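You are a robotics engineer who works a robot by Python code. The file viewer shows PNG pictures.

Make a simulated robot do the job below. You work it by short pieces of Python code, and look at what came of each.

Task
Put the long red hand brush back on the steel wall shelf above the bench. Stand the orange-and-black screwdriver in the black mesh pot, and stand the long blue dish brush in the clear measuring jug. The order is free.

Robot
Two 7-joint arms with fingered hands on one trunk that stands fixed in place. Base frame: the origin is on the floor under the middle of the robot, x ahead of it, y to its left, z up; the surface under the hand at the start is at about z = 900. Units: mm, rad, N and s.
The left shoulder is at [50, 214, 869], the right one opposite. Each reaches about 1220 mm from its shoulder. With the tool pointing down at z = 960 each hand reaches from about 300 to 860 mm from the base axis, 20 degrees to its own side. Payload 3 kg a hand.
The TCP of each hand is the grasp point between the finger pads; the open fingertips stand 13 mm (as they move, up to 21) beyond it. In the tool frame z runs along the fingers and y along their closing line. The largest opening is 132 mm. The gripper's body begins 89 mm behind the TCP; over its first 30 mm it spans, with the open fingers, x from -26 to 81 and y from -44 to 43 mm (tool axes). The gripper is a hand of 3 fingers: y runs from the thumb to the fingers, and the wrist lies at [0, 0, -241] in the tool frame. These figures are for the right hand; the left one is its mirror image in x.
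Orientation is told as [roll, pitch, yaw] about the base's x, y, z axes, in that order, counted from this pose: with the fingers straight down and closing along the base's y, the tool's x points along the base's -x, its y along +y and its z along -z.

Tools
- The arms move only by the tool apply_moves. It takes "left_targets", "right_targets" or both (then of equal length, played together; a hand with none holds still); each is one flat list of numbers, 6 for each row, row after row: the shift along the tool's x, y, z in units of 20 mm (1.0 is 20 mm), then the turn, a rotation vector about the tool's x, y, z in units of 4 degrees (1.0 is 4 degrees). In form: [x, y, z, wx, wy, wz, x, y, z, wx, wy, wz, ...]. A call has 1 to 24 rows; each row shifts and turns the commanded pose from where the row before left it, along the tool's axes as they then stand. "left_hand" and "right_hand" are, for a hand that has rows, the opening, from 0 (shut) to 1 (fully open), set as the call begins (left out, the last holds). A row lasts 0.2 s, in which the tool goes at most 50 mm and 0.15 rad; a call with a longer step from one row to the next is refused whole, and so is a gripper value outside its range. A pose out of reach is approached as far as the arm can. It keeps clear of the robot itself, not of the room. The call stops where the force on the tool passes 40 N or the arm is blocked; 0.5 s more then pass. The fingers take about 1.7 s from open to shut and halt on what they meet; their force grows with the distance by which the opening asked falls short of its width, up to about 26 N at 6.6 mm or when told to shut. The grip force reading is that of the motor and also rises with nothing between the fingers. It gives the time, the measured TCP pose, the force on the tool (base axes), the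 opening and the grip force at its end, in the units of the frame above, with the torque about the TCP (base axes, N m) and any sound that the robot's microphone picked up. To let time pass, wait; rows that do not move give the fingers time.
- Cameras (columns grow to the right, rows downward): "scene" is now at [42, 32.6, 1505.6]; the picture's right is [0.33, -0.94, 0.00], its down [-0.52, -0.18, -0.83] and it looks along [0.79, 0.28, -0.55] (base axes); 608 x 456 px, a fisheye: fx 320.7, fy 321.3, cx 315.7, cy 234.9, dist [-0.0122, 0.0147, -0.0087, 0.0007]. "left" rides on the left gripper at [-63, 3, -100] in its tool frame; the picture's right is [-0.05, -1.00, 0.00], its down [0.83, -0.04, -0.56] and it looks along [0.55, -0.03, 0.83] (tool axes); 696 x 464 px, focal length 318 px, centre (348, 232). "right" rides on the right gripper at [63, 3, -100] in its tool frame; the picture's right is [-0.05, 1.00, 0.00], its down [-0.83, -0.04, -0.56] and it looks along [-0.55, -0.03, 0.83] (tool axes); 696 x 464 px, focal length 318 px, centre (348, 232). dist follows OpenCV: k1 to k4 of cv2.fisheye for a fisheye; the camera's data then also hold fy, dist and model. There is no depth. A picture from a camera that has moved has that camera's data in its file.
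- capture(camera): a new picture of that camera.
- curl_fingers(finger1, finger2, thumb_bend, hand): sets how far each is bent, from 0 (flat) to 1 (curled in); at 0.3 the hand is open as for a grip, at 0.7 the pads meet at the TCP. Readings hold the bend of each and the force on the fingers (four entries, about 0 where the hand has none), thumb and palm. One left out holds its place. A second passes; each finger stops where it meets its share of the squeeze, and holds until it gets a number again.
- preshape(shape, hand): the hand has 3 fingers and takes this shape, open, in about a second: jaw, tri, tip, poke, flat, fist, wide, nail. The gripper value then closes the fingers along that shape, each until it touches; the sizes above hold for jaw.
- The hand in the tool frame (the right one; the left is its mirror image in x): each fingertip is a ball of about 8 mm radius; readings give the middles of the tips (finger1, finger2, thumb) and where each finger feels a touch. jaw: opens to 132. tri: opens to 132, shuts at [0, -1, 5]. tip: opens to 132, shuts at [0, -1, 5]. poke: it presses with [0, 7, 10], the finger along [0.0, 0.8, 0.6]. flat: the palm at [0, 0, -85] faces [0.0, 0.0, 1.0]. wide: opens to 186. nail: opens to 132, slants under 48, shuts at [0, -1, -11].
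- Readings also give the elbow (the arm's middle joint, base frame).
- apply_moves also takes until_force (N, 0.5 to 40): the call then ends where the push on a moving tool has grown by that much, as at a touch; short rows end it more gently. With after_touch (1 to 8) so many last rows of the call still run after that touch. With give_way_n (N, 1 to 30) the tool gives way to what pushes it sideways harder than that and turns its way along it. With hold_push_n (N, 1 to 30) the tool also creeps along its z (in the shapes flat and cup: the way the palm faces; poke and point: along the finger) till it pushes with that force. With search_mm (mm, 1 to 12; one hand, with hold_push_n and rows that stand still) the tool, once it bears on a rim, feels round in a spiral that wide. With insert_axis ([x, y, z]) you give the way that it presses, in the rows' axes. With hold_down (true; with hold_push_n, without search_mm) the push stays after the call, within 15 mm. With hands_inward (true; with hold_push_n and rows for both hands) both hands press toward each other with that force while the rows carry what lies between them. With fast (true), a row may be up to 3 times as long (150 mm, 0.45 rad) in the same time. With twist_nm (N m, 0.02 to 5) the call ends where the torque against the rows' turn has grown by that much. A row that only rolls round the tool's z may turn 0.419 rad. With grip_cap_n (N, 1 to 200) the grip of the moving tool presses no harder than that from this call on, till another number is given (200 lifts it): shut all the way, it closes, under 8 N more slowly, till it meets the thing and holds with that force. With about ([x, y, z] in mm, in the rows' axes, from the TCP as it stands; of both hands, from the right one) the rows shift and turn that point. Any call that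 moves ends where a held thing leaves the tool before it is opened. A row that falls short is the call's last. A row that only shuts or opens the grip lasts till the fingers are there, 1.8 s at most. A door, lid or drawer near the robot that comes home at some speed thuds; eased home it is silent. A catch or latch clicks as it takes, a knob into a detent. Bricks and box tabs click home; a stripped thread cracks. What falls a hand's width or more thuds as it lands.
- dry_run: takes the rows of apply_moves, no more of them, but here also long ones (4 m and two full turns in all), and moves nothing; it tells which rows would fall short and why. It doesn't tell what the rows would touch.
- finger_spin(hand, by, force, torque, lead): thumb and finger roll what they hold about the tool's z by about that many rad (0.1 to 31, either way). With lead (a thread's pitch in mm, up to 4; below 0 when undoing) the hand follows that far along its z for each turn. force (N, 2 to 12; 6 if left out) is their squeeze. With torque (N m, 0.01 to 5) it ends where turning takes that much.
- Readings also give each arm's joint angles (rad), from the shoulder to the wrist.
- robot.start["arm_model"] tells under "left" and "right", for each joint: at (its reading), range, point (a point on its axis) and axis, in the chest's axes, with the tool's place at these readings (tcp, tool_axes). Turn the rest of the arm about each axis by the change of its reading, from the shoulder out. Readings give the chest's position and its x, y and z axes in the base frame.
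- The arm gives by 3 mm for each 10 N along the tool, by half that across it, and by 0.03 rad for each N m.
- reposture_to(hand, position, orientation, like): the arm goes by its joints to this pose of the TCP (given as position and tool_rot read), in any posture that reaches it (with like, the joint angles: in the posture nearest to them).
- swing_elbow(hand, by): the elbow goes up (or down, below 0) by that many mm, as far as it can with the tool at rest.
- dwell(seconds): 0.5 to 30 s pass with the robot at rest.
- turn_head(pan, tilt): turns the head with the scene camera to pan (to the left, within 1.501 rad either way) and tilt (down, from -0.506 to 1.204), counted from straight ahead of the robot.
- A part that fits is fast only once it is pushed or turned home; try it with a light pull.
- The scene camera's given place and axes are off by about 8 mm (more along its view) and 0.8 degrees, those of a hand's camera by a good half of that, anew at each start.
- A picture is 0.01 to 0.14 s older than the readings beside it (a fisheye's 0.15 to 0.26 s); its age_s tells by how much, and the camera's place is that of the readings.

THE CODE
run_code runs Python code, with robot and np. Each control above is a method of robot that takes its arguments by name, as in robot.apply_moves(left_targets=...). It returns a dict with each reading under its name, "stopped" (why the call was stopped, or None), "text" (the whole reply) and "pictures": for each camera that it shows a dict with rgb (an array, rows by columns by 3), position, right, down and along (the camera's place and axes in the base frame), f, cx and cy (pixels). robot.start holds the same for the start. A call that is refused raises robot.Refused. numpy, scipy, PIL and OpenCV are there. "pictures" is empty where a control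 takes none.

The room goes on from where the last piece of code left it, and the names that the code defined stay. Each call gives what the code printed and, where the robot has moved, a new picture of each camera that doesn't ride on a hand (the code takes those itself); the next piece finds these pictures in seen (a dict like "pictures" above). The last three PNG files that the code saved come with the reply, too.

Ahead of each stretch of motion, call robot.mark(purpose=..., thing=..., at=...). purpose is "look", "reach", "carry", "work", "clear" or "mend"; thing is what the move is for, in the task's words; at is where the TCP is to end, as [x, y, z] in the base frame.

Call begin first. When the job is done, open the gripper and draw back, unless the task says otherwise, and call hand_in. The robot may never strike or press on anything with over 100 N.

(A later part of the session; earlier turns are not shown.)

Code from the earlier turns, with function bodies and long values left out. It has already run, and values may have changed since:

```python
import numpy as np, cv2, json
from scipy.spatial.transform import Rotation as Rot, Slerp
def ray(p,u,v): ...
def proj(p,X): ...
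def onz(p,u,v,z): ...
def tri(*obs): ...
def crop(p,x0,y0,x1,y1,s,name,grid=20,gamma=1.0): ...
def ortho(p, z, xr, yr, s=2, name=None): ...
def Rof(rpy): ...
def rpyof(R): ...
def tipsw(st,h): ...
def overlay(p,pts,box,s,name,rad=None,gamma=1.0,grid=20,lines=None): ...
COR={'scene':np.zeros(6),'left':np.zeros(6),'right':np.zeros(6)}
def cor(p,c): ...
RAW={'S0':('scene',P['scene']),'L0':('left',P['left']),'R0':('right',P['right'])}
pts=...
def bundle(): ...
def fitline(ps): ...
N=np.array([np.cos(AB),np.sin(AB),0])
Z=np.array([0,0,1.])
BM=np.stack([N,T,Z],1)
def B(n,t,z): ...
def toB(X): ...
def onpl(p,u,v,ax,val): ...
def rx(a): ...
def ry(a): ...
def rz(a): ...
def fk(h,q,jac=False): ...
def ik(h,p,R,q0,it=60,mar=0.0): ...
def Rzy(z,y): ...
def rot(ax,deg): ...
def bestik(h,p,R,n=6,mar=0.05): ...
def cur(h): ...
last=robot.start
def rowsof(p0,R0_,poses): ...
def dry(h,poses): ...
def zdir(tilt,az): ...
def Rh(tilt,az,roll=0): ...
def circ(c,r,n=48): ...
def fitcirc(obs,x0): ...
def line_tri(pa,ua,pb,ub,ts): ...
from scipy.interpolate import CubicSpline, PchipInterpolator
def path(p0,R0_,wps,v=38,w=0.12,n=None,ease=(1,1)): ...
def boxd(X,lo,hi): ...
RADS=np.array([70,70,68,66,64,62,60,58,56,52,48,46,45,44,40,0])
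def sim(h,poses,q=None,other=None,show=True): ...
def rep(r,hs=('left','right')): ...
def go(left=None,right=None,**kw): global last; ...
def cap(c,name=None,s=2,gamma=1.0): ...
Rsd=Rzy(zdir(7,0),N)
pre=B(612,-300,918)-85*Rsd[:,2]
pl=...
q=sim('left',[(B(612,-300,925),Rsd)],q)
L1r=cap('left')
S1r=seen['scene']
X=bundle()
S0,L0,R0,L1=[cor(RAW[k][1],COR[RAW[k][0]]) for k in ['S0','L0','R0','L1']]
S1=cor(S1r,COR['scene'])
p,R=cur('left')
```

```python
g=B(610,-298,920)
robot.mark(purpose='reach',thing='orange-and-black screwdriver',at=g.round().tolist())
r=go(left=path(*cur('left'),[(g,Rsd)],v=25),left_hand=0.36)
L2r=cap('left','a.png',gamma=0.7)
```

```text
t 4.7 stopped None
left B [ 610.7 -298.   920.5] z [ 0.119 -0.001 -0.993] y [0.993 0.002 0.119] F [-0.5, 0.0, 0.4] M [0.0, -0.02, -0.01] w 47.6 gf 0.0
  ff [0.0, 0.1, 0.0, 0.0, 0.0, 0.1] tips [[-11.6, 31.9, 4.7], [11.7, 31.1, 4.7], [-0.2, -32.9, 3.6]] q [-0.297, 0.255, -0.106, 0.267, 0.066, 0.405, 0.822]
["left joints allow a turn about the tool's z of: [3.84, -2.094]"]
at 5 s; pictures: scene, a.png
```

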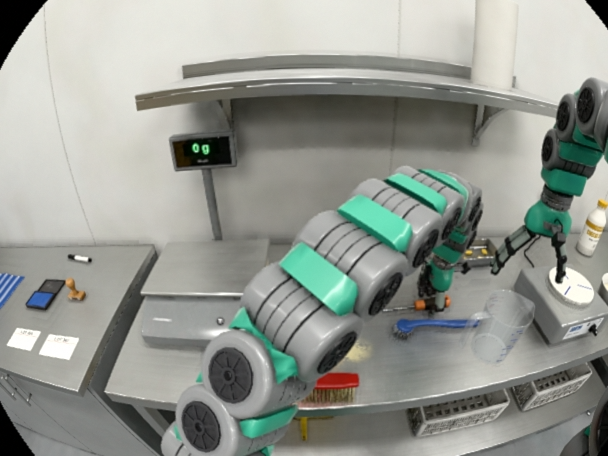

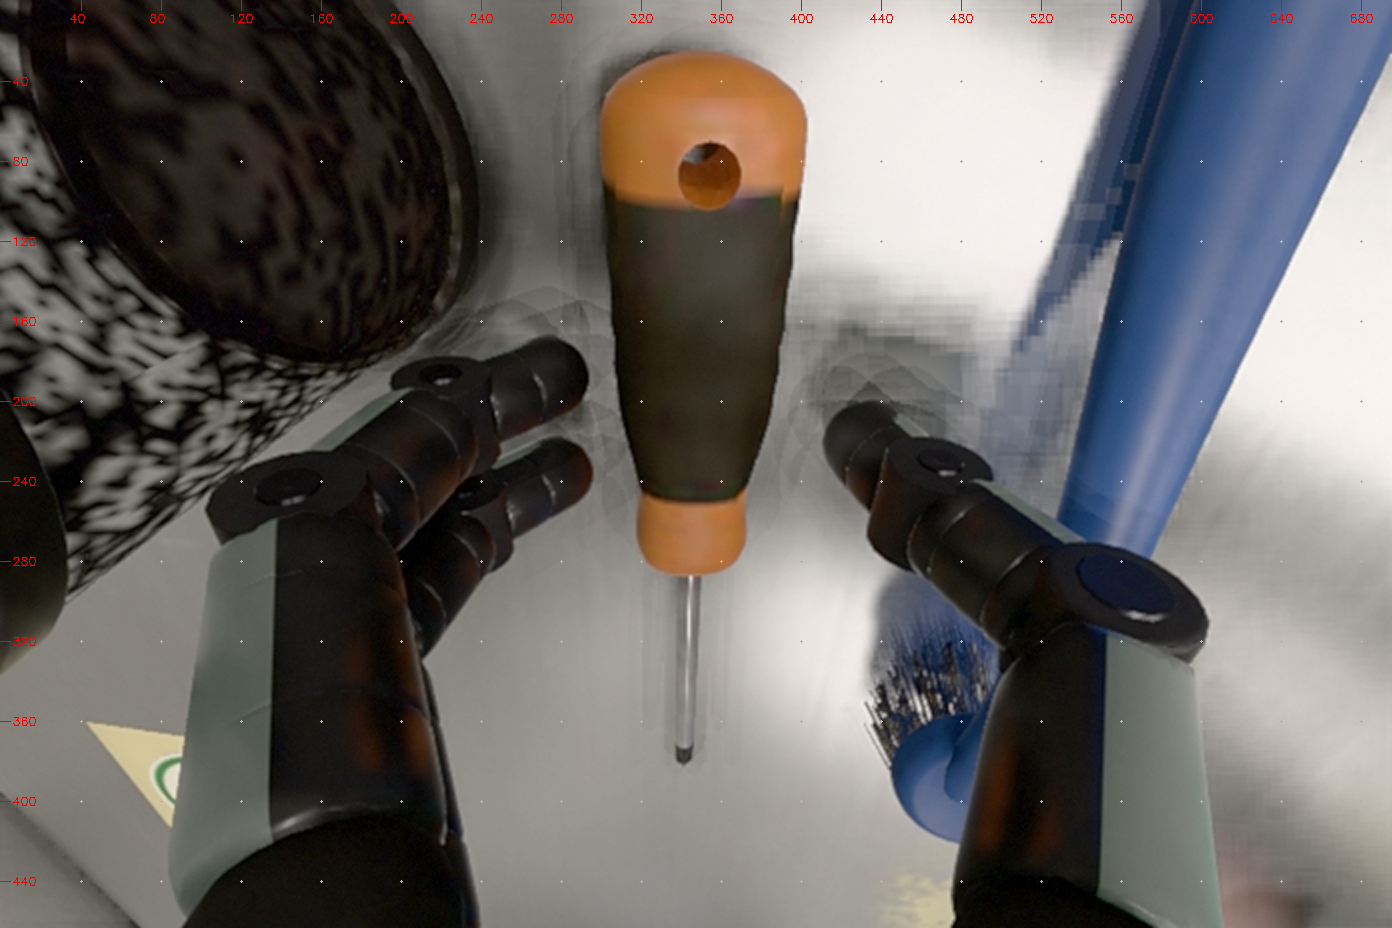

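```python
L2=cor(L2r,COR['left'])
for nm,a,b in [('hole',(351.5,59.5),(354,87)),('ring',(347,172),(346,250)),('tip',(343,294.5),(341.3,381.5)),('blk',(343.7,285.5),(341.5,372.5))]:
    x,e=tri((L1,*a),(L2,*b));print(nm,toB(x),e)
for z in (912,915,918): print(z,[toB(onz(L1,u,v,z)).tolist() for u,v in [(322,115),(375,115)]],[toB(onz(L2,u,v,z)).tolist() for u,v in [(307,160),(391.5,160)]])
```

```text
hole [ 611.7 -346.9  919. ] [0.2, 0.2]
ring [ 610.9 -283.9  920.1] [0.3, 0.3]
tip [ 610.2 -159.8  903.4] [0.1, 0.1]
blk [ 610.3 -171.5  904.2] [0.4, 0.4]
912 [[628.4, -315.6, 912.0], [596.6, -318.1, 912.0]] [[629.0, -318.6, 912.0], [597.0, -321.7, 912.0]]
915 [[627.8, -316.3, 915.0], [596.5, -318.9, 915.0]] [[628.3, -319.8, 915.0], [597.2, -322.9, 915.0]]
918 [[627.3, -317.1, 918.0], [596.4, -319.6, 918.0]] [[627.6, -321.0, 918.0], [597.3, -324.0, 918.0]]
at 5 s; pictures: none, as the robot has not moved
```

```python
g=B(611,-298,918)
r=go(left=[(g,Rsd)]*5,left_hand=0.0)
L3r=cap('left','a.png',gamma=0.7)
```

```text
t 6.2 stopped None
left B [ 610.9 -297.6  917.5] z [ 0.128  0.005 -0.992] y [ 0.992 -0.006  0.128] F [-0.4, -0.1, 0.5] M [0.0, -0.01, 0.03] w 23.8 gf 26.3
  ff [9.4, 8.3, 0.1, 0.0, 17.6, 0.0] tips [[-12.3, 22.3, 4.3], [11.9, 19.7, 4.5], [-0.3, -18.9, 4.1]] q [-0.295, 0.255, -0.11, 0.269, 0.063, 0.403, 0.82]
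['left_touch: [[-12.4, 16.7, 5.1], [11.5, 13.7, 4.5], [-0.8, -13.0, 3.6]]', "left joints allow a turn about the tool's z of: [3.84, -2.094]"]
at 6 s; pictures: scene, a.png
```

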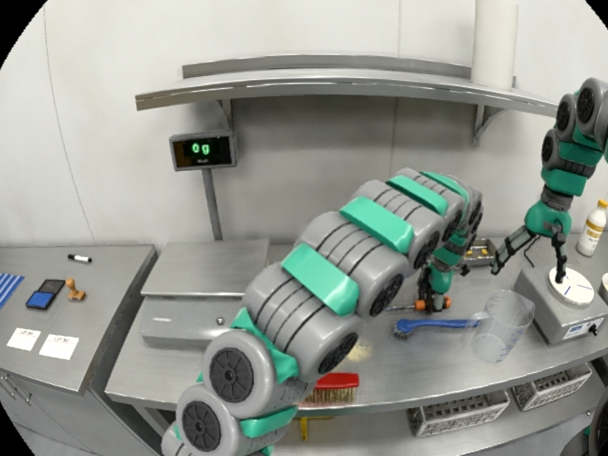

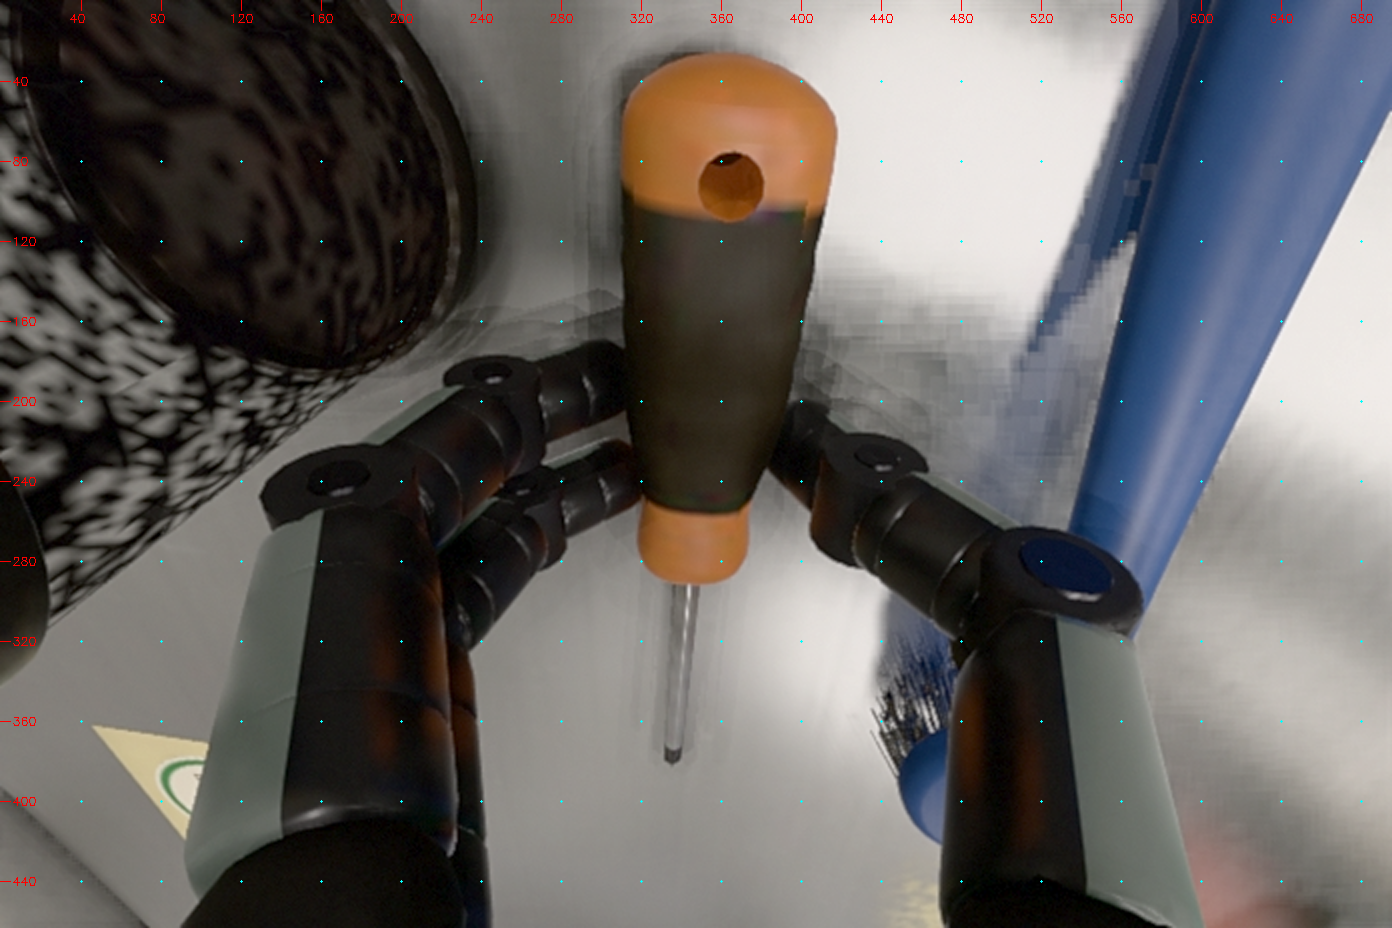

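```python
L3=cor(L3r,COR['left'])
p,R=cur('left')
tipT=R.T@(onz(L3,336,382,903.5)-p);gripT=np.array([0,1.0,4.5]);print(tipT)
aT=(tipT-gripT)/np.linalg.norm(tipT-gripT);buttT=tipT-203*aT
def pose_axis(aT,tipT,tip,lean,az,ysign=1):
    h=rot(Z,az)@N;d=-Z*np.cos(np.radians(lean))-h*np.sin(np.radians(lean))
    A=Rzy(aT,[0,1,0]);Bm=Rzy(d,ysign*np.cross(Z,h));Rr=Bm@A.T
    return tip-Rr@tipT,Rr
POT=B(698.3,-340.3,0);AZ=-72;h=rot(Z,AZ)@N
pa,Ra=pose_axis(aT,tipT,POT-4*h+Z*1018,17,AZ)
print(toB(pa),(Ra[:,2]@BM).round(2))
sl=Slerp([0,1],Rot.from_matrix([R,Ra]))
wp=[(B(606,-298,975),sl(0.03).as_matrix()),(B(622,-315,1085),sl(0.4).as_matrix()),(pa+B(-25,8,8),sl(0.85).as_matrix()),(pa,Ra)]
pl=path(p,R,wp)
q=sim('left',pl)
for pp,RR in pl: print(toB(pp+RR@tipT),toB(pp+RR@buttT))
print(dry('left',pl))
```

```text
[135.10336857   2.77688345  15.2904416 ]
[ 707.1 -370.5 1149.3] [ 0.29 -0.88 -0.37]
0 [609.0, -298.0, 931.0] [-0.3, 0.25, -0.11, 0.27, 0.06, 0.41, 0.82] err 0 0.0 shelf 152 11 arm 110
1 [607.0, -298.0, 959.0] [-0.3, 0.24, -0.1, 0.26, 0.07, 0.43, 0.82] err 0 0.0 shelf 140 11 arm 108
2 [607.0, -299.0, 996.0] [-0.3, 0.22, -0.08, 0.25, 0.08, 0.44, 0.8] err 0 0.0 shelf 116 12 arm 108
3 [610.0, -303.0, 1028.0] [-0.32, 0.2, -0.05, 0.27, 0.11, 0.42, 0.78] err 0 0.0 shelf 96 12 arm 128
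4 [614.0, -307.0, 1053.0] [-0.33, 0.18, -0.01, 0.28, 0.14, 0.39, 0.76] err 0 0.0 shelf 85 12 arm 146
5 [619.0, -312.0, 1074.0] [-0.34, 0.17, 0.03, 0.3, 0.16, 0.35, 0.74] err 0 0.0 shelf 79 12 arm 160
6 [625.0, -318.0, 1094.0] [-0.36, 0.15, 0.07, 0.31, 0.19, 0.32, 0.71] err 0 0.0 shelf 74 12 arm 175
7 [635.0, -328.0, 1115.0] [-0.38, 0.15, 0.11, 0.32, 0.21, 0.3, 0.68] err 0 0.0 shelf 68 12 arm 182
8 [648.0, -340.0, 1135.0] [-0.41, 0.14, 0.16, 0.32, 0.23, 0.27, 0.65] err 0 0.0 shelf 63 12 arm 189
9 [663.0, -351.0, 1150.0] [-0.45, 0.14, 0.22, 0.32, 0.26, 0.24, 0.6] err 0 0.0 shelf 62 12 arm 198
10 [678.0, -361.0, 1157.0] [-0.51, 0.14, 0.29, 0.32, 0.28, 0.21, 0.52] err 0 0.0 shelf 70 12 arm 209
11 [692.0, -366.0, 1156.0] [-0.57, 0.14, 0.37, 0.32, 0.29, 0.18, 0.41] err 0 0.0 shelf 89 12 arm 224
12 [702.0, -369.0, 1152.0] [-0.63, 0.14, 0.44, 0.32, 0.29, 0.16, 0.33] err 0 0.0 shelf 106 11 arm 235
13 [707.0, -370.0, 1149.0] [-0.67, 0.14, 0.48, 0.32, 0.29, 0.15, 0.28] err 0 0.0 shelf 115 11 arm 242
[ 614.5 -162.4  916.8] [ 608.9 -364.8  931.8]
[ 611.5 -162.9  941.9] [ 606.5 -365.   960.5]
[ 610.3 -165.1  971.8] [ 607.2 -365.9 1001.3]
[ 611.1 -172.3  989.6] [ 611.7 -368.5 1041.5]
[ 612.9 -182.   999.1] [ 617.  -370.9 1073.2]
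[ 615.6 -193.9 1006.1] [ 623.  -373.  1101.5]
[ 620.1 -208.9 1013.3] [ 630.4 -375.5 1128.8]
[ 628.7 -228.9 1022.3] [ 641.4 -380.8 1156.3]
[ 640.5 -252.2 1030.9] [ 655.4 -387.4 1181.6]
[ 654.3 -276.5 1036.3] [ 670.8 -393.1 1201.7]
[ 668.7 -299.7 1035.8] [ 686.3 -396.1 1213.6]
[ 682.1 -318.6 1029. ] [ 700.3 -395.4 1216. ]
[ 692.  -330.6 1022.1] [ 710.3 -393.9 1214.1]
[ 697.1 -336.5 1018. ] [ 715.4 -392.9 1212.1]
every row is in reach
left fingertips at the last pose, as now bent (base frame): [[818.0, -65.0, 1159.0], [810.0, -60.0, 1137.0], [783.0, -88.0, 1149.0]]
at 6 s; pictures: scene
```

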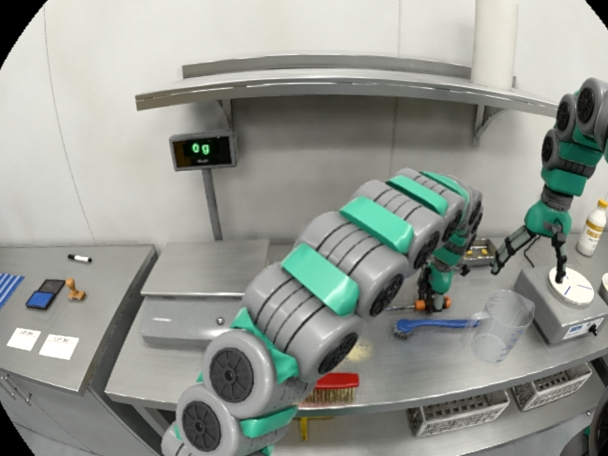

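```python
pe,Re=pose_axis(aT,tipT,POT-4*h+Z*904,17,AZ)
robot.mark(purpose='carry',thing='orange-and-black screwdriver',at=pe.round().tolist())
r=go(left=pl)
L4r=cap('left');L4=cor(L4r,COR['left']);R4r=cap('right');R4=cor(R4r,COR['right'])
p,R=cur('left')
cs=[circ(POT+Z*995,41.5),circ(POT+Z*904,40.5)]
overlay(L4,[p+R@tipT,p+R@buttT,POT+Z*904,POT+Z*995],(0,0,696,464),2,'a.png',gamma=0.7,grid=40,lines=cs)
overlay(R4,[p+R@tipT,p+R@buttT,POT+Z*904,POT+Z*995],(380,180,696,464),3,'b.png',gamma=0.8,grid=40,lines=cs)
```

```text
t 8.0 stopped stopped in row 7 (left hand): the held thing left the tool; the commanded pose is now the measured one
left B [ 615.1 -308.  1062.2] z [ 0.154 -0.314 -0.937] y [0.987 0.1   0.128] F [-0.9, 0.9, 0.3] M [-0.02, -0.03, 0.01] w 0.8 gf 0.1
  ff [0.0, 0.0, 0.0, 0.0, 0.0, 0.0] tips [[-11.2, 10.4, 5.1], [11.5, 10.4, 5.5], [-0.2, -7.6, 3.9]] q [-0.326, 0.178, -0.002, 0.284, 0.154, 0.38, 0.759]
["left joints allow a turn about the tool's z of: [3.84, -2.269]", 'stopped in row 7 (left hand): the held thing left the tool; the commanded pose is now the measured one']
at 8 s; pictures: scene, a.png, b.png
```

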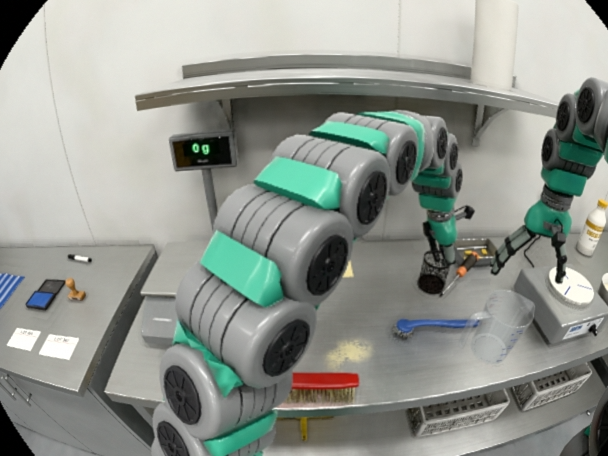

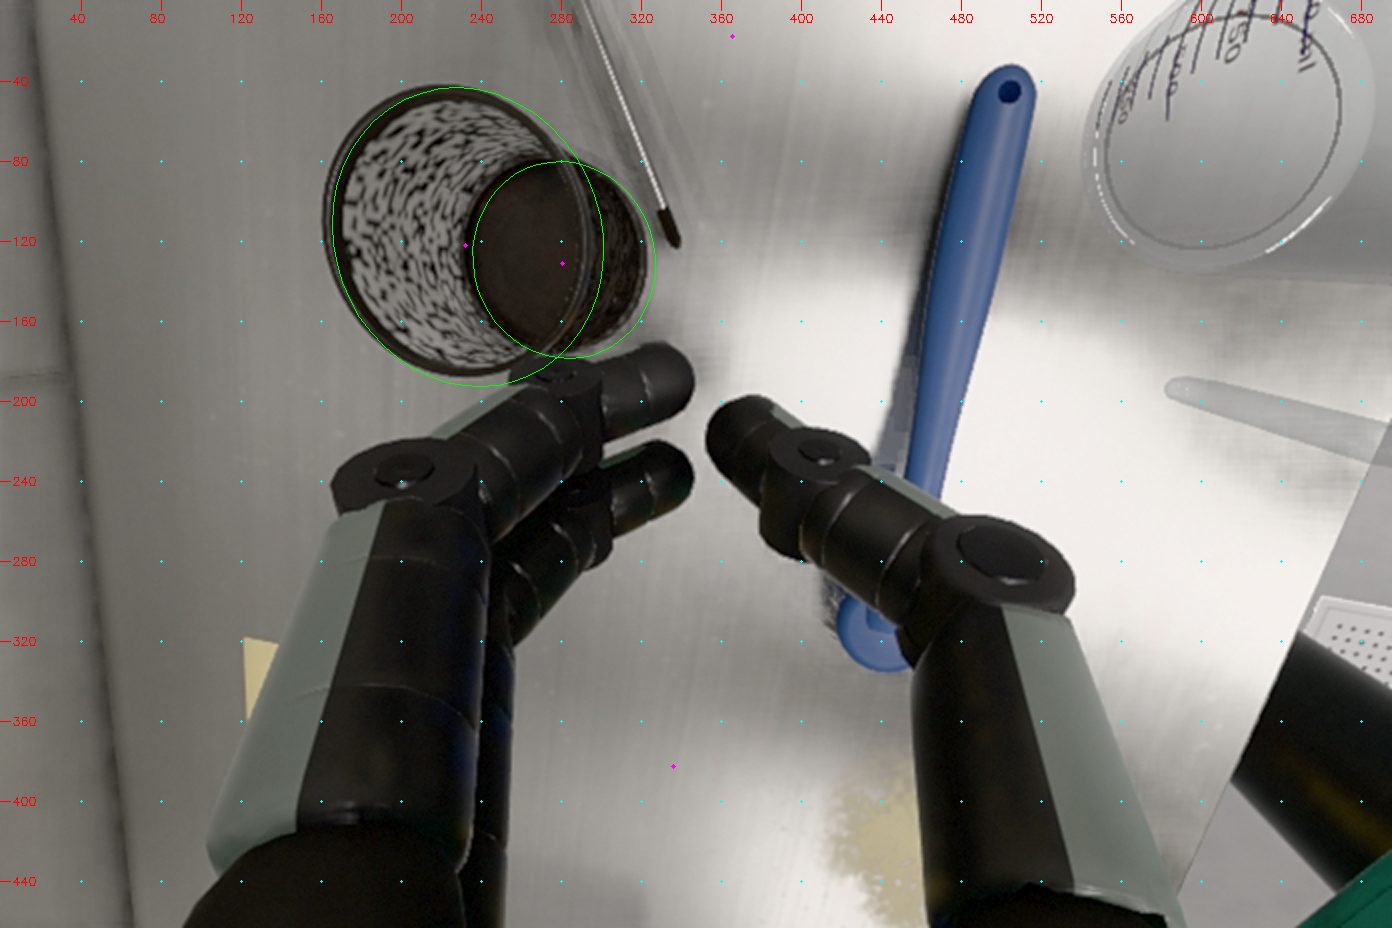

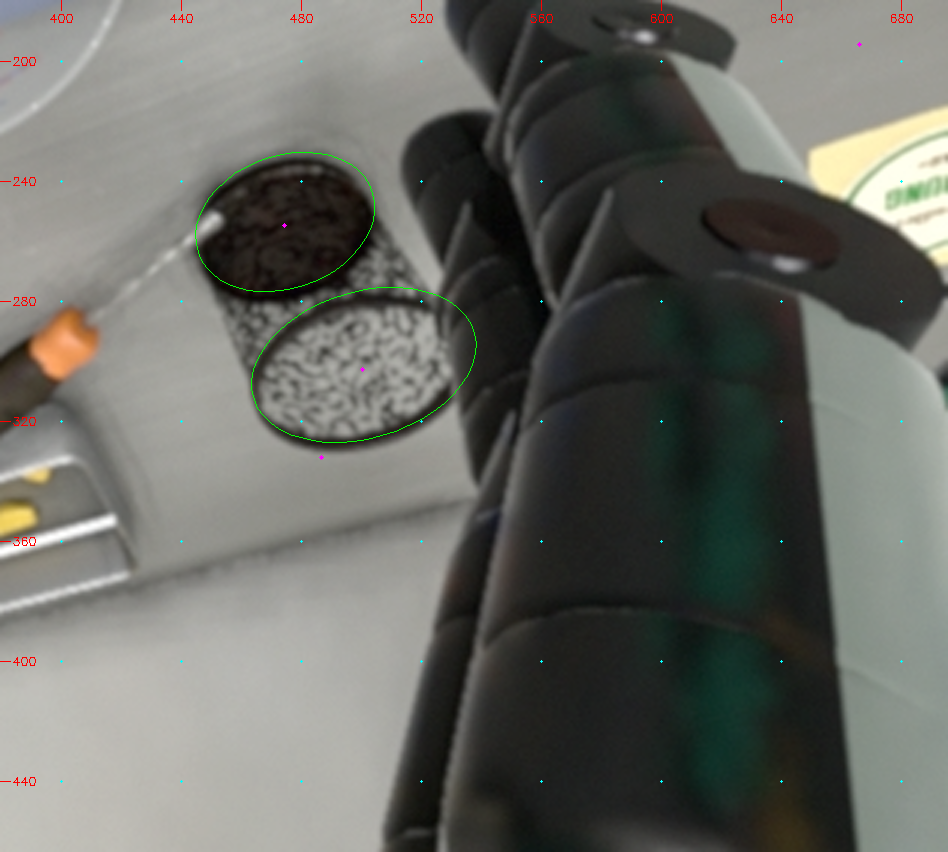

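```python
robot.mark(purpose='mend',thing='orange-and-black screwdriver',at=list(last['left_position']))
last=robot.dwell(seconds=1.0);rep(last)
L5r=cap('left','a.png',gamma=0.7);R5r=cap('right','b.png');S5r=cap('scene');crop(S5r,360,200,608,400,5,'c.png')
```

```text
t 9.1 stopped None
left B [ 615.1 -307.9 1061.7] z [ 0.152 -0.31  -0.939] y [0.987 0.101 0.127] F [0.5, 0.4, 0.4] M [0.0, 0.03, -0.01] w 0.1 gf 26.3
  ff [0.0, 0.1, 0.0, 0.0, 0.1, 0.1] tips [[-12.3, 2.6, 3.0], [12.7, 2.8, 4.6], [-0.5, 1.1, 0.2]] q [-0.326, 0.178, -0.003, 0.284, 0.154, 0.38, 0.759]
right B [ 435.8 -410.2 1158.6] z [ 0.001 -0.    -1.   ] y [0.381 0.925 0.   ] F [0.3, -0.2, 0.3] M [0.0, 0.0, 0.01] w 132.1 gf 0.1
  ff [0.0, 0.1, 0.0, 0.0, 0.0, 0.1] tips [[11.9, 73.9, 5.6], [-12.1, 73.5, 4.8], [-0.4, -74.7, 4.3]] q [0.002, 0.103, -0.002, 0.269, 0.002, 0.586, -1.573]
[]
at 9 s; pictures: scene, a.png, b.png, c.png
```

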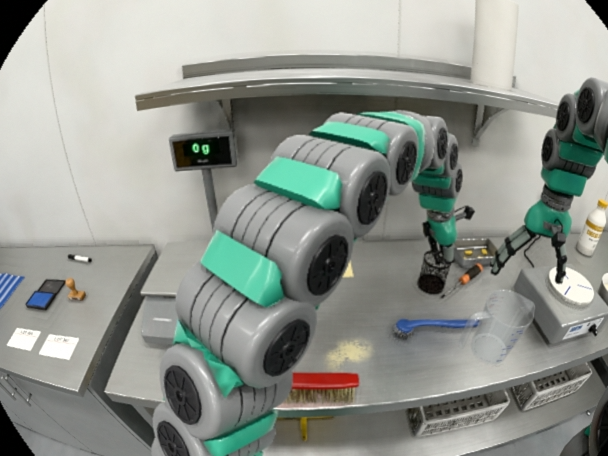

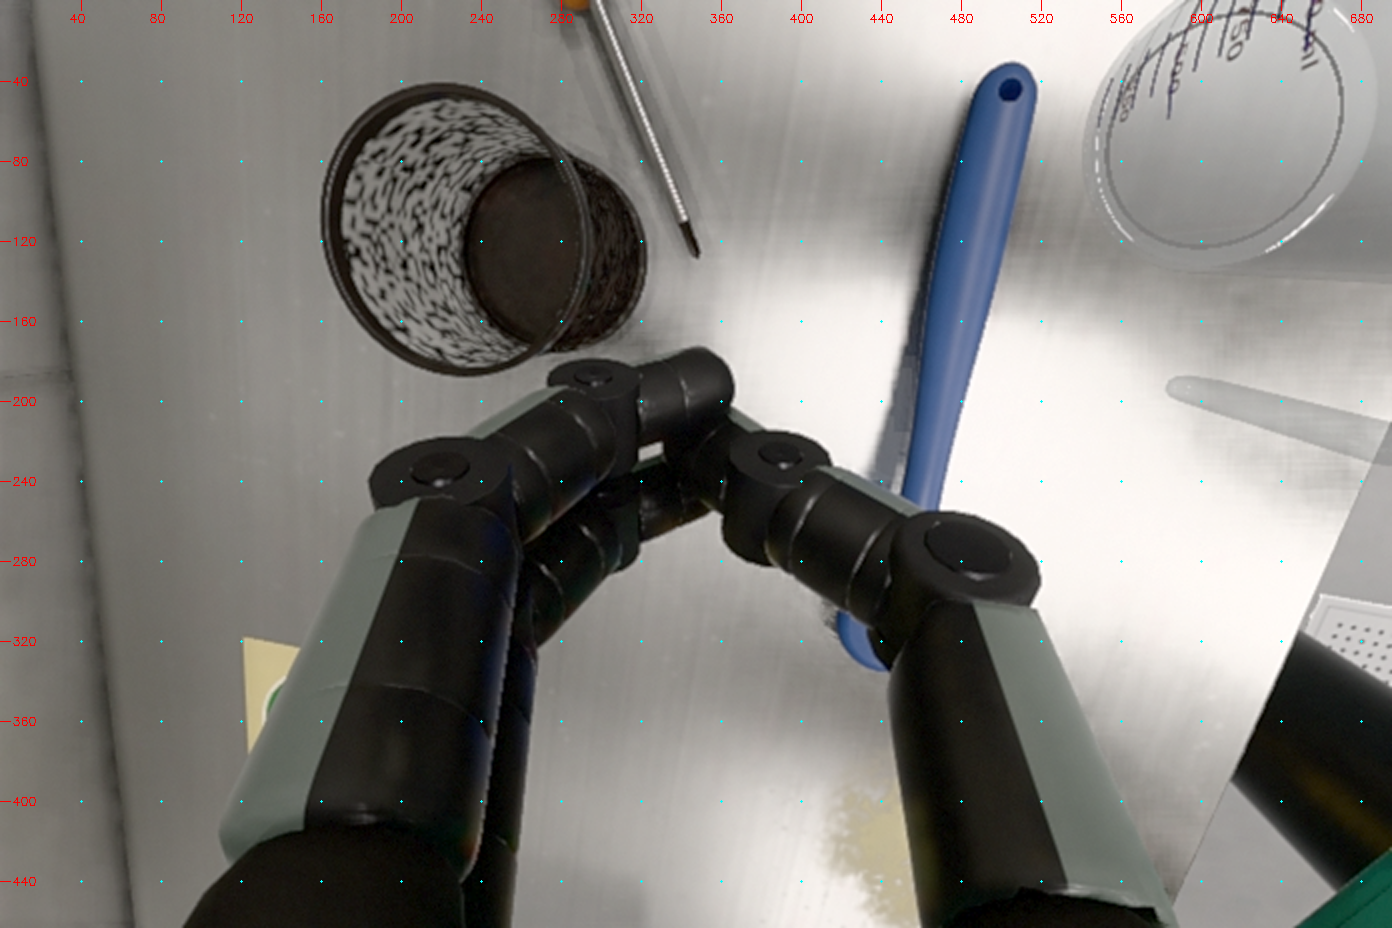

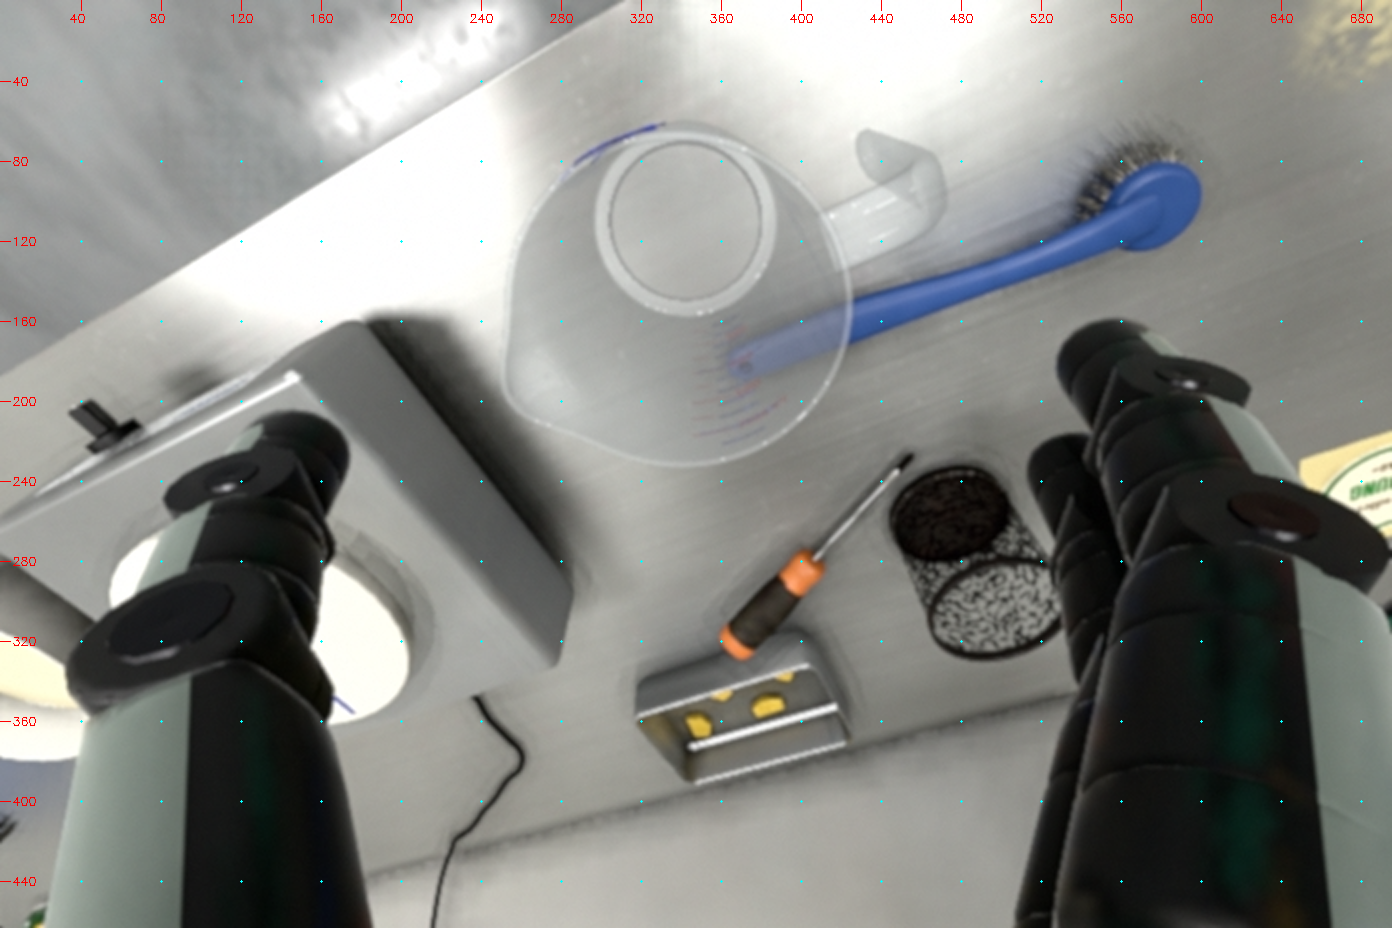

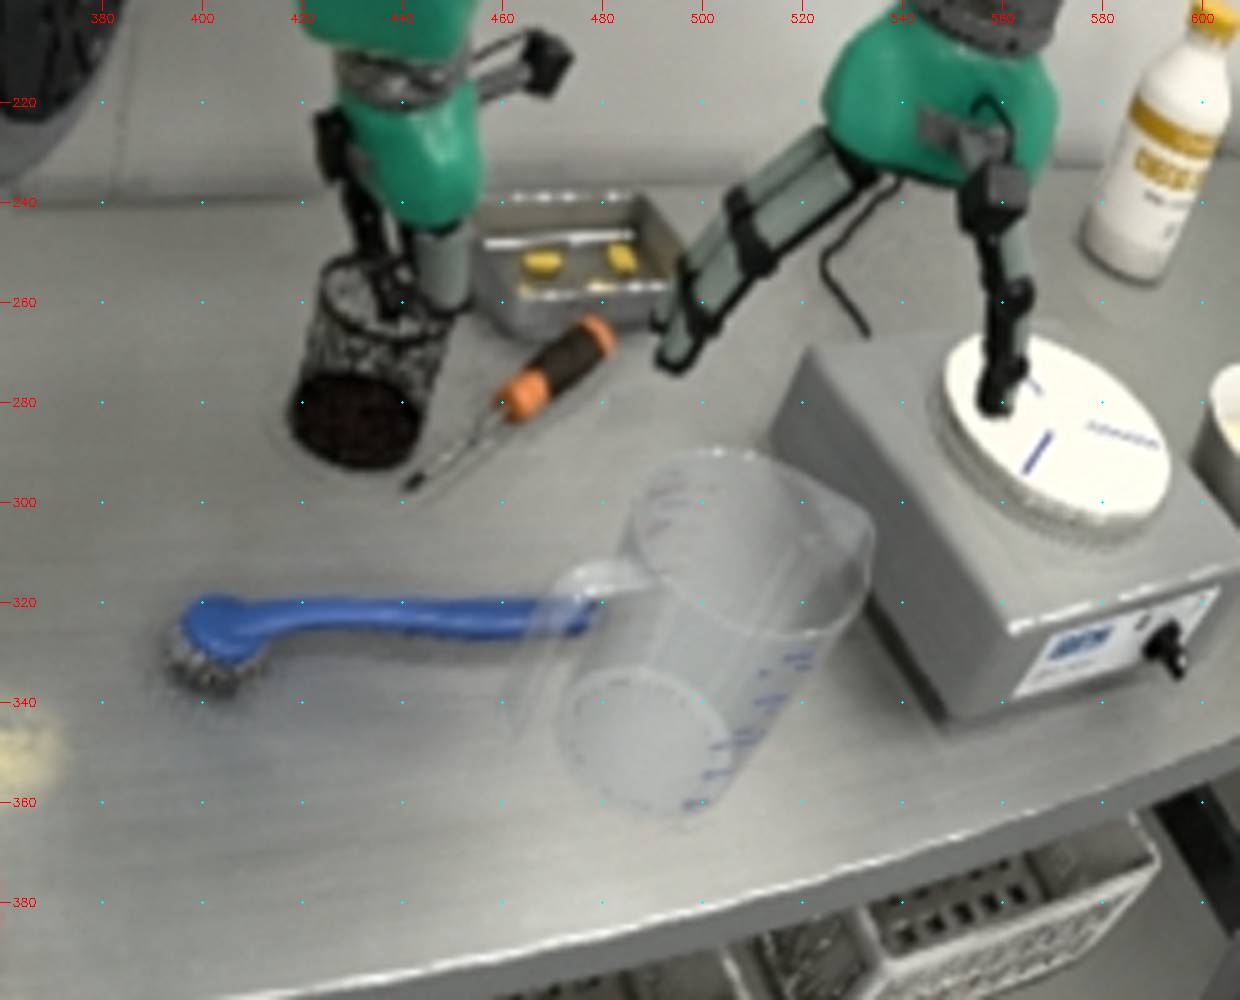

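```python
L5=cor(L5r,COR['left']);R5=cor(R5r,COR['right']);S5=cor(S5r,COR['scene'])
x,e=tri((L5,348.5,128.5),(R5,456.5,226.5),(S5,440.5,297.8));print('tip',toB(x),e);sdtip=x
x,e=tri((R5,365,327),(S5,480.5,264.5));print('butt',toB(x),e,toB(onz(R5,365,327,916)),toB(onz(S5,480.5,264.5,916)))
x,e=tri((R5,401,286),(S5,464.3,278.8));print('ring',toB(x),e,toB(onz(R5,401,286,912)),toB(onz(S5,464.3,278.8,912)))
print('shaft',toB(onz(L5,298,0,908)))
print('tray',[toB(onz(R5,u,v,900)).tolist() for u,v in [(320,340),(400,315)]],[toB(onz(R5,u,v,940)).tolist() for u,v in [(318,358),(405,332)]],[toB(onz(S5,u,v,940)).tolist() for u,v in [(463,259),(495,257)]])
print('pot rim',fitcirc([(L5,[(160,110),(170,70),(195,48),(225,41),(260,55),(285,85),(296,125),(285,160),(260,182),(230,188),(195,175),(170,145)]),(S5,[(423.5,256.5),(429,266),(440,268.5)]),(R5,[(464,311),(470,295),(485,283.5),(505,279.5),(490,329.5),(510,326)])],[700,-341,995,41]))
print('hotplate',[toB(onz(R5,u,v,900)).tolist() for u,v in [(180,160),(287,292)]])
# option: left hand straight to the red brush
Rrb=Rzy(zdir(55,90),N)
p,R=cur('left')
pl=path(p,R,[(B(500,-120,1090),Slerp([0,1],Rot.from_matrix([R,Rrb]))(0.55).as_matrix()),(B(388,-10,1010),Rrb),(B(386,10,946),Rrb)])
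q=sim('left',pl);print(dry('left',pl))
```

```text
tip [ 640.  -350.9  905.4] [0.7, 1.3, 1.7]
butt [ 740.  -525.2  932.1] [0.5, 0.5] [ 758.5 -532.3  916. ] [ 758.6 -540.3  916. ]
ring [ 697.2 -450.   917.2] [1.0, 1.0] [ 703.4 -450.9  912. ] [ 701.5 -453.8  912. ]
shaft [ 692.2 -437.5  908. ]
tray [[774.0, -623.1, 900.0], [773.6, -476.4, 900.0]] [[768.0, -620.2, 940.0], [767.5, -471.9, 940.0]] [[762.3, -467.8, 940.0], [762.3, -592.4, 940.0]]
pot rim (array([ 702.4, -341.2,  993.9,   41.3]), array([-0.1,  0.1, -0.6, -0.1, -0.6, -0.5,  1. ,  0.5, -0.4, -0.8, -1. ,
       -1.1, -2.7,  4.5,  2.3, -0.7, -1. , -0.6, -2.7,  2.3,  2.1]))
hotplate [[417.8, -619.3, 900.0], [652.4, -615.8, 900.0]]
0 [610.0, -296.0, 1066.0] [-0.31, 0.17, -0.01, 0.28, 0.14, 0.4, 0.77] err 0 0.0 shelf 81 12 arm 147
1 [598.0, -274.0, 1073.0] [-0.3, 0.17, -0.03, 0.28, 0.12, 0.43, 0.78] err 0 0.0 shelf 83 12 arm 144
2 [581.0, -242.0, 1081.0] [-0.28, 0.16, -0.06, 0.28, 0.1, 0.47, 0.79] err 0 0.0 shelf 91 12 arm 141
3 [564.0, -212.0, 1086.0] [-0.26, 0.15, -0.09, 0.28, 0.07, 0.51, 0.79] err 0 0.0 shelf 101 13 arm 137
4 [545.0, -182.0, 1089.0] [-0.25, 0.14, -0.11, 0.28, 0.05, 0.54, 0.79] err 0 0.0 shelf 112 13 arm 133
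5 [526.0, -154.0, 1090.0] [-0.25, 0.13, -0.14, 0.29, 0.03, 0.56, 0.79] err 0 0.0 shelf 127 13 arm 125
6 [506.0, -127.0, 1090.0] [-0.25, 0.13, -0.17, 0.29, 0.01, 0.59, 0.78] err 0 0.0 shelf 145 13 arm 118
7 [486.0, -104.0, 1088.0] [-0.26, 0.12, -0.2, 0.31, -0.0, 0.61, 0.77] err 0 0.0 shelf 166 13 arm 110
8 [464.0, -85.0, 1081.0] [-0.27, 0.12, -0.23, 0.32, -0.01, 0.62, 0.78] err 0 0.0 shelf 192 13 arm 100
9 [443.0, -66.0, 1071.0] [-0.3, 0.12, -0.26, 0.34, -0.01, 0.63, 0.78] err 0 0.0 shelf 218 12 arm 93
10 [421.0, -48.0, 1056.0] [-0.33, 0.12, -0.3, 0.36, 0.0, 0.63, 0.79] err 0 0.0 shelf 249 12 arm 89
11 [400.0, -28.0, 1036.0] [-0.37, 0.13, -0.33, 0.39, 0.02, 0.62, 0.8] err 0 0.0 shelf 285 12 arm 76
12 [388.0, -9.0, 1008.0] [-0.41, 0.13, -0.35, 0.42, 0.05, 0.6, 0.82] err 0 0.0 shelf 314 12 arm 70
13 [386.0, 2.0, 978.0] [-0.42, 0.14, -0.36, 0.44, 0.07, 0.56, 0.83] err 0 0.0 shelf 332 12 arm 75
14 [386.0, 8.0, 957.0] [-0.43, 0.15, -0.36, 0.46, 0.09, 0.54, 0.85] err 0 0.0 shelf 343 11 arm 79
15 [386.0, 10.0, 946.0] [-0.44, 0.15, -0.36, 0.46, 0.1, 0.53, 0.86] err 0 0.0 shelf 347 11 arm 82
every row is in reach
left fingertips at the last pose, as now bent (base frame): [[358.0, 153.0, 933.0], [353.0, 167.0, 952.0], [354.0, 158.0, 944.0]]
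at 9 s; pictures: scene
```

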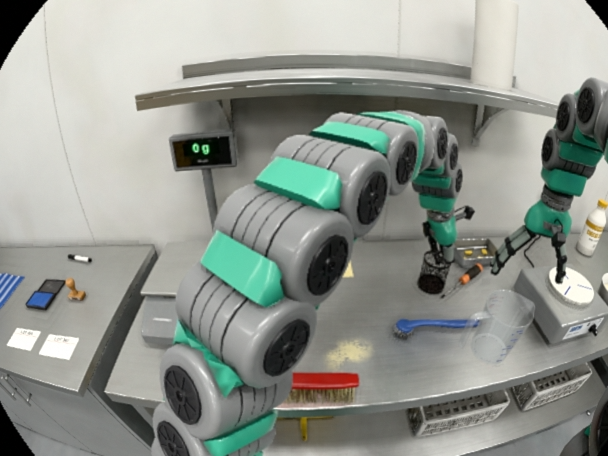

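```python
tipW=B(640,-351,903.5);dS=B(750,-528,0)-B(640,-351,0);dS/=np.linalg.norm(dS);eS=np.cross(Z,dS)  # eS: far side
print(toB(dS*100),toB(eS*100))
G=tipW+166*dS;G[2]=914
def Rgs(lam,beta,flip):
    z=-Z+np.tan(np.radians(lam))*dS+np.tan(np.radians(beta))*eS
    y=np.cross(z,dS);y*=np.sign(y@eS)*(-1 if flip else 1)
    return Rzy(z,y)
for lam,beta in [(0,0),(5,0),(10,0),(15,0),(0,8),(5,5),(5,8),(10,5),(10,8)]:
    Rg=Rgs(lam,beta,True)
    o=[]
    for up in (0,60,100):
        q,e,a=ik('right',G-(4.5+up)*Rg[:,2],Rg,[0,.3,0,.1,0,.5,2.1]);o.append((round(e),q.round(2).tolist()))
    print(lam,beta,o)
```

```text
[ 52.8 -84.9   0. ] [84.9 52.8  0. ]
0 0 [(66, [0.4, 0.48, -0.29, -0.08, 0.11, 0.68, 2.41]), (228, [-0.95, 0.43, 0.57, -0.03, -0.4, 0.68, 1.92]), (137, [0.23, 0.39, -0.17, 0.02, 0.2, 0.68, 2.36])]
5 0 [(36, [-0.06, 0.54, -0.01, -0.19, -0.06, 0.68, 2.23]), (32, [0.01, 0.45, -0.06, -0.07, -0.02, 0.68, 2.28]), (84, [0.23, 0.41, -0.19, -0.03, 0.07, 0.68, 2.35])]
10 0 [(0, [-0.01, 0.42, -0.05, 0.02, -0.08, 0.56, 2.3]), (0, [-0.02, 0.42, -0.06, -0.04, -0.09, 0.63, 2.29]), (7, [-0.01, 0.43, -0.06, -0.08, -0.1, 0.68, 2.28])]
15 0 [(0, [-0.0, 0.38, -0.08, 0.09, -0.12, 0.48, 2.35]), (0, [-0.01, 0.36, -0.08, 0.07, -0.11, 0.53, 2.34]), (0, [-0.01, 0.36, -0.08, 0.05, -0.11, 0.56, 2.34])]
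0 8 [(0, [-0.0, 0.49, 0.01, -0.1, 0.12, 0.66, 2.24]), (24, [0.19, 0.46, -0.11, -0.09, 0.18, 0.68, 2.31]), (103, [0.62, 0.43, -0.37, -0.07, 0.39, 0.68, 2.46])]
5 5 [(0, [-0.04, 0.42, -0.0, 0.01, 0.02, 0.57, 2.24]), (0, [-0.04, 0.45, 0.0, -0.09, 0.02, 0.68, 2.24]), (18, [0.05, 0.43, -0.05, -0.07, 0.04, 0.68, 2.27])]
5 8 [(0, [-0.04, 0.4, 0.02, 0.05, 0.05, 0.53, 2.22]), (0, [-0.04, 0.4, 0.02, 0.01, 0.05, 0.59, 2.22]), (0, [-0.04, 0.41, 0.02, -0.05, 0.05, 0.65, 2.23])]
10 5 [(0, [-0.03, 0.38, -0.02, 0.08, -0.02, 0.49, 2.27]), (0, [-0.03, 0.37, -0.03, 0.06, -0.02, 0.54, 2.27]), (0, [-0.03, 0.36, -0.03, 0.03, -0.02, 0.58, 2.27])]
10 8 [(0, [-0.03, 0.37, -0.01, 0.11, 0.01, 0.46, 2.25]), (0, [-0.03, 0.34, -0.01, 0.1, 0.01, 0.5, 2.25]), (0, [-0.03, 0.34, -0.01, 0.08, 0.01, 0.53, 2.25])]
at 9 s; pictures: none, as the robot has not moved
```

```python
Rg=Rgs(8,5,True)
preR=G-(4.5+85)*Rg[:,2]
p,R=cur('right');n=18
psi=-np.radians(215.7)
Rres=Rot.from_matrix(Rg@(rz(psi)@R).T).as_rotvec();print(np.degrees(Rres))
pos=path(p,R,[(B(520,-450,1160),R),(B(660,-470,1090),R),(preR,R)],n=n)
sp=np.minimum(1,np.minimum((np.arange(n)+1)/2.5,(n-np.arange(n))/4.));u=np.cumsum(sp)/sp.sum()
pr=[]
for (pp,_),uu in zip(pos,u):
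    f=np.clip((pp@N-436)/(preR@N-436),0,1)
    pr.append((pp,Rot.from_rotvec(Rres*min(1,1.25*f)).as_matrix()@rz(psi*uu)@R))
p,R=cur('left')
Rpk=Rzy(zdir(8,90),N);ppk=B(450,10,1110)
pl=path(p,R,[(B(560,-170,1100),Slerp([0,1],Rot.from_matrix([R,Rpk]))(0.5).as_matrix()),(ppk,Rpk)],n=13);pl+= [pl[-1]]*(n-13)
ql=np.array(last['left_joint angles']);qr=np.array(last['right_joint angles'])
for a,b in zip(pl,pr):
    ql=ik('left',*a,ql)[0];qr=sim('right',[b],qr,other=ql)
print(ql.round(2))
print(robot.dry_run(left_targets=rowsof(*cur('left'),pl),right_targets=rowsof(*cur('right'),pr))['text'])
print(dry('right',pr+[(G-4.5*Rg[:,2],Rg)]))
```

```text
[-0.63079975 -9.42736636 -0.39049617]
0 [443.0, -414.0, 1159.0] [0.02, 0.11, -0.01, 0.26, 0.02, 0.59, -1.48] err 0 0.0 shelf 163 13 arm 151
0 [457.0, -423.0, 1159.0] [0.05, 0.12, -0.02, 0.25, 0.05, 0.59, -1.3] err 0 0.0 shelf 151 13 arm 158
0 [477.0, -434.0, 1160.0] [0.08, 0.14, -0.04, 0.22, 0.08, 0.6, -1.07] err 0 0.0 shelf 134 13 arm 171
0 [498.0, -443.0, 1160.0] [0.11, 0.16, -0.06, 0.2, 0.1, 0.61, -0.83] err 0 0.0 shelf 117 13 arm 187
0 [519.0, -450.0, 1160.0] [0.13, 0.18, -0.07, 0.17, 0.12, 0.62, -0.58] err 0 0.0 shelf 99 13 arm 205
0 [541.0, -454.0, 1158.0] [0.13, 0.2, -0.07, 0.15, 0.13, 0.62, -0.32] err 0 0.0 shelf 81 13 arm 212
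0 [563.0, -458.0, 1152.0] [0.13, 0.22, -0.08, 0.13, 0.13, 0.63, -0.07] err 0 0.0 shelf 65 13 arm 216
0 [583.0, -460.0, 1143.0] [0.13, 0.24, -0.08, 0.11, 0.12, 0.63, 0.19] err 0 0.0 shelf 52 13 arm 223
0 [603.0, -462.0, 1132.0] [0.11, 0.26, -0.08, 0.09, 0.11, 0.62, 0.44] err 0 0.0 shelf 42 13 arm 230
0 [622.0, -464.0, 1120.0] [0.09, 0.27, -0.07, 0.08, 0.09, 0.62, 0.69] err 0 0.0 shelf 38 13 arm 236
0 [640.0, -467.0, 1107.0] [0.07, 0.29, -0.07, 0.07, 0.07, 0.62, 0.94] err 0 0.0 shelf 41 13 arm 244
0 [657.0, -470.0, 1092.0] [0.05, 0.31, -0.06, 0.05, 0.05, 0.61, 1.19] err 0 0.0 shelf 38 12 arm 251
0 [673.0, -473.0, 1076.0] [0.02, 0.33, -0.04, 0.03, 0.03, 0.62, 1.43] err 0 0.0 shelf 34 12 arm 254
0 [686.0, -476.0, 1058.0] [-0.02, 0.35, -0.02, 0.02, 0.0, 0.62, 1.66] err 0 0.0 shelf 39 12 arm 255
0 [698.0, -480.0, 1039.0] [-0.06, 0.37, 0.0, 0.01, -0.02, 0.62, 1.89] err 0 0.0 shelf 51 12 arm 256
0 [707.0, -482.0, 1021.0] [-0.09, 0.38, 0.02, 0.0, -0.04, 0.61, 2.06] err 0 0.0 shelf 65 12 arm 256
0 [712.0, -484.0, 1009.0] [-0.11, 0.39, 0.03, -0.0, -0.05, 0.61, 2.17] err 0 0.0 shelf 76 12 arm 256
0 [714.0, -486.0, 1002.0] [-0.12, 0.39, 0.04, -0.0, -0.05, 0.61, 2.23] err 0 0.0 shelf 81 12 arm 255
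[-0.17 -0.01 -0.03  0.43 -0.06  0.51  0.56]
every row is in reach
left fingertips at the last pose, as now bent (base frame): [[420.0, 172.0, 1104.0], [411.0, 194.0, 1106.0], [414.0, 182.0, 1107.0]]
right fingertips at the last pose, as now bent (base frame): [[812.0, -244.0, 992.0], [793.0, -230.0, 989.0], [889.0, -117.0, 1005.0]]
every row is in reach
right fingertips at the last pose, as now bent (base frame): [[826.0, -245.0, 909.0], [807.0, -231.0, 905.0], [903.0, -118.0, 921.0]]
at 9 s; pictures: scene
```

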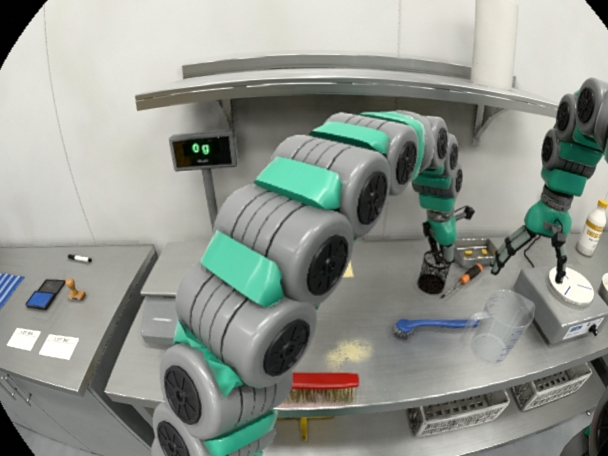

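```python
p,R=cur('right')
pos=path(p,R,[(B(520,-445,1122),R),(B(640,-470,1052),R),(preR,R)],n=n)
pr=[]
for (pp,_),uu in zip(pos,u):
    f=np.clip((pp@N-436)/(preR@N-436),0,1)
    pr.append((pp,Rot.from_rotvec(Rres*min(1,1.4*f)).as_matrix()@rz(psi*uu)@R))
ql=np.array(last['left_joint angles']);qr=np.array(last['right_joint angles']);mins=[]
for a,b in zip(pl,pr):
    ql=ik('left',*a,ql)[0];qr=ik('right',*b,qr)[0];pp=fk('right',qr)[2]
    mins.append(round((boxd(pp,[648,-645,1420],[940,350,1457])-RADS)[:-1].min()))
print(mins)
assert min(mins)>55
robot.mark(purpose='mend',thing='orange-and-black screwdriver',at=(G-4.5*Rg[:,2]).round().tolist())
r=go(left=pl,right=pr,left_hand=0.5,right_hand=0.36,fast=True)
R6r=cap('right');R6=cor(R6r,COR['right']);L6r=cap('left','b.png',gamma=0.7)
overlay(R6,[tipW,G,tipW+203*dS+12*Z],(0,0,696,464),2,'a.png',gamma=0.8,grid=40,lines=[circ(B(702.4,-341.2,994),41.3),np.array([B(770,-470,935),B(770,-622,935)])])
```

```text
[164, 154, 141, 129, 117, 106, 98, 91, 87, 85, 77, 72, 67, 65, 67, 73, 79, 82]
t 13.1 stopped None
left B [ 450.9    9.4 1108.4] z [ 0.     0.133 -0.991] y [ 1.    -0.002  0.   ] F [-0.5, -0.1, 0.4] M [-0.05, 0.02, 0.0] w 65.5 gf 0.0
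  ff [0.0, 0.1, 0.0, 0.0, 0.1, 0.0] tips [[-12.1, 41.5, 5.2], [12.0, 40.4, 5.7], [0.7, -41.4, 4.7]] q [-0.157, -0.01, -0.033, 0.431, -0.049, 0.508, 0.545]
right B [ 711.8 -485.2 1003. ] z [ 0.143 -0.074 -0.987] y [-0.847 -0.525 -0.083] F [0.3, 0.2, 0.4] M [0.03, 0.01, -0.03] w 47.8 gf 0.0
  ff [0.0, 0.0, 0.0, 0.0, 0.0, 0.1] tips [[11.8, 30.7, 5.2], [-11.9, 31.0, 5.4], [-0.7, -32.3, 3.9]] q [0.037, 0.391, -0.058, -0.003, 0.017, 0.607, 2.283]
["left joints allow a turn about the tool's z of: [4.189, -3.142]", "right joints allow a turn about the tool's z of: [0.873, -5.236]"]
at 13 s; pictures: scene, b.png, a.png
```

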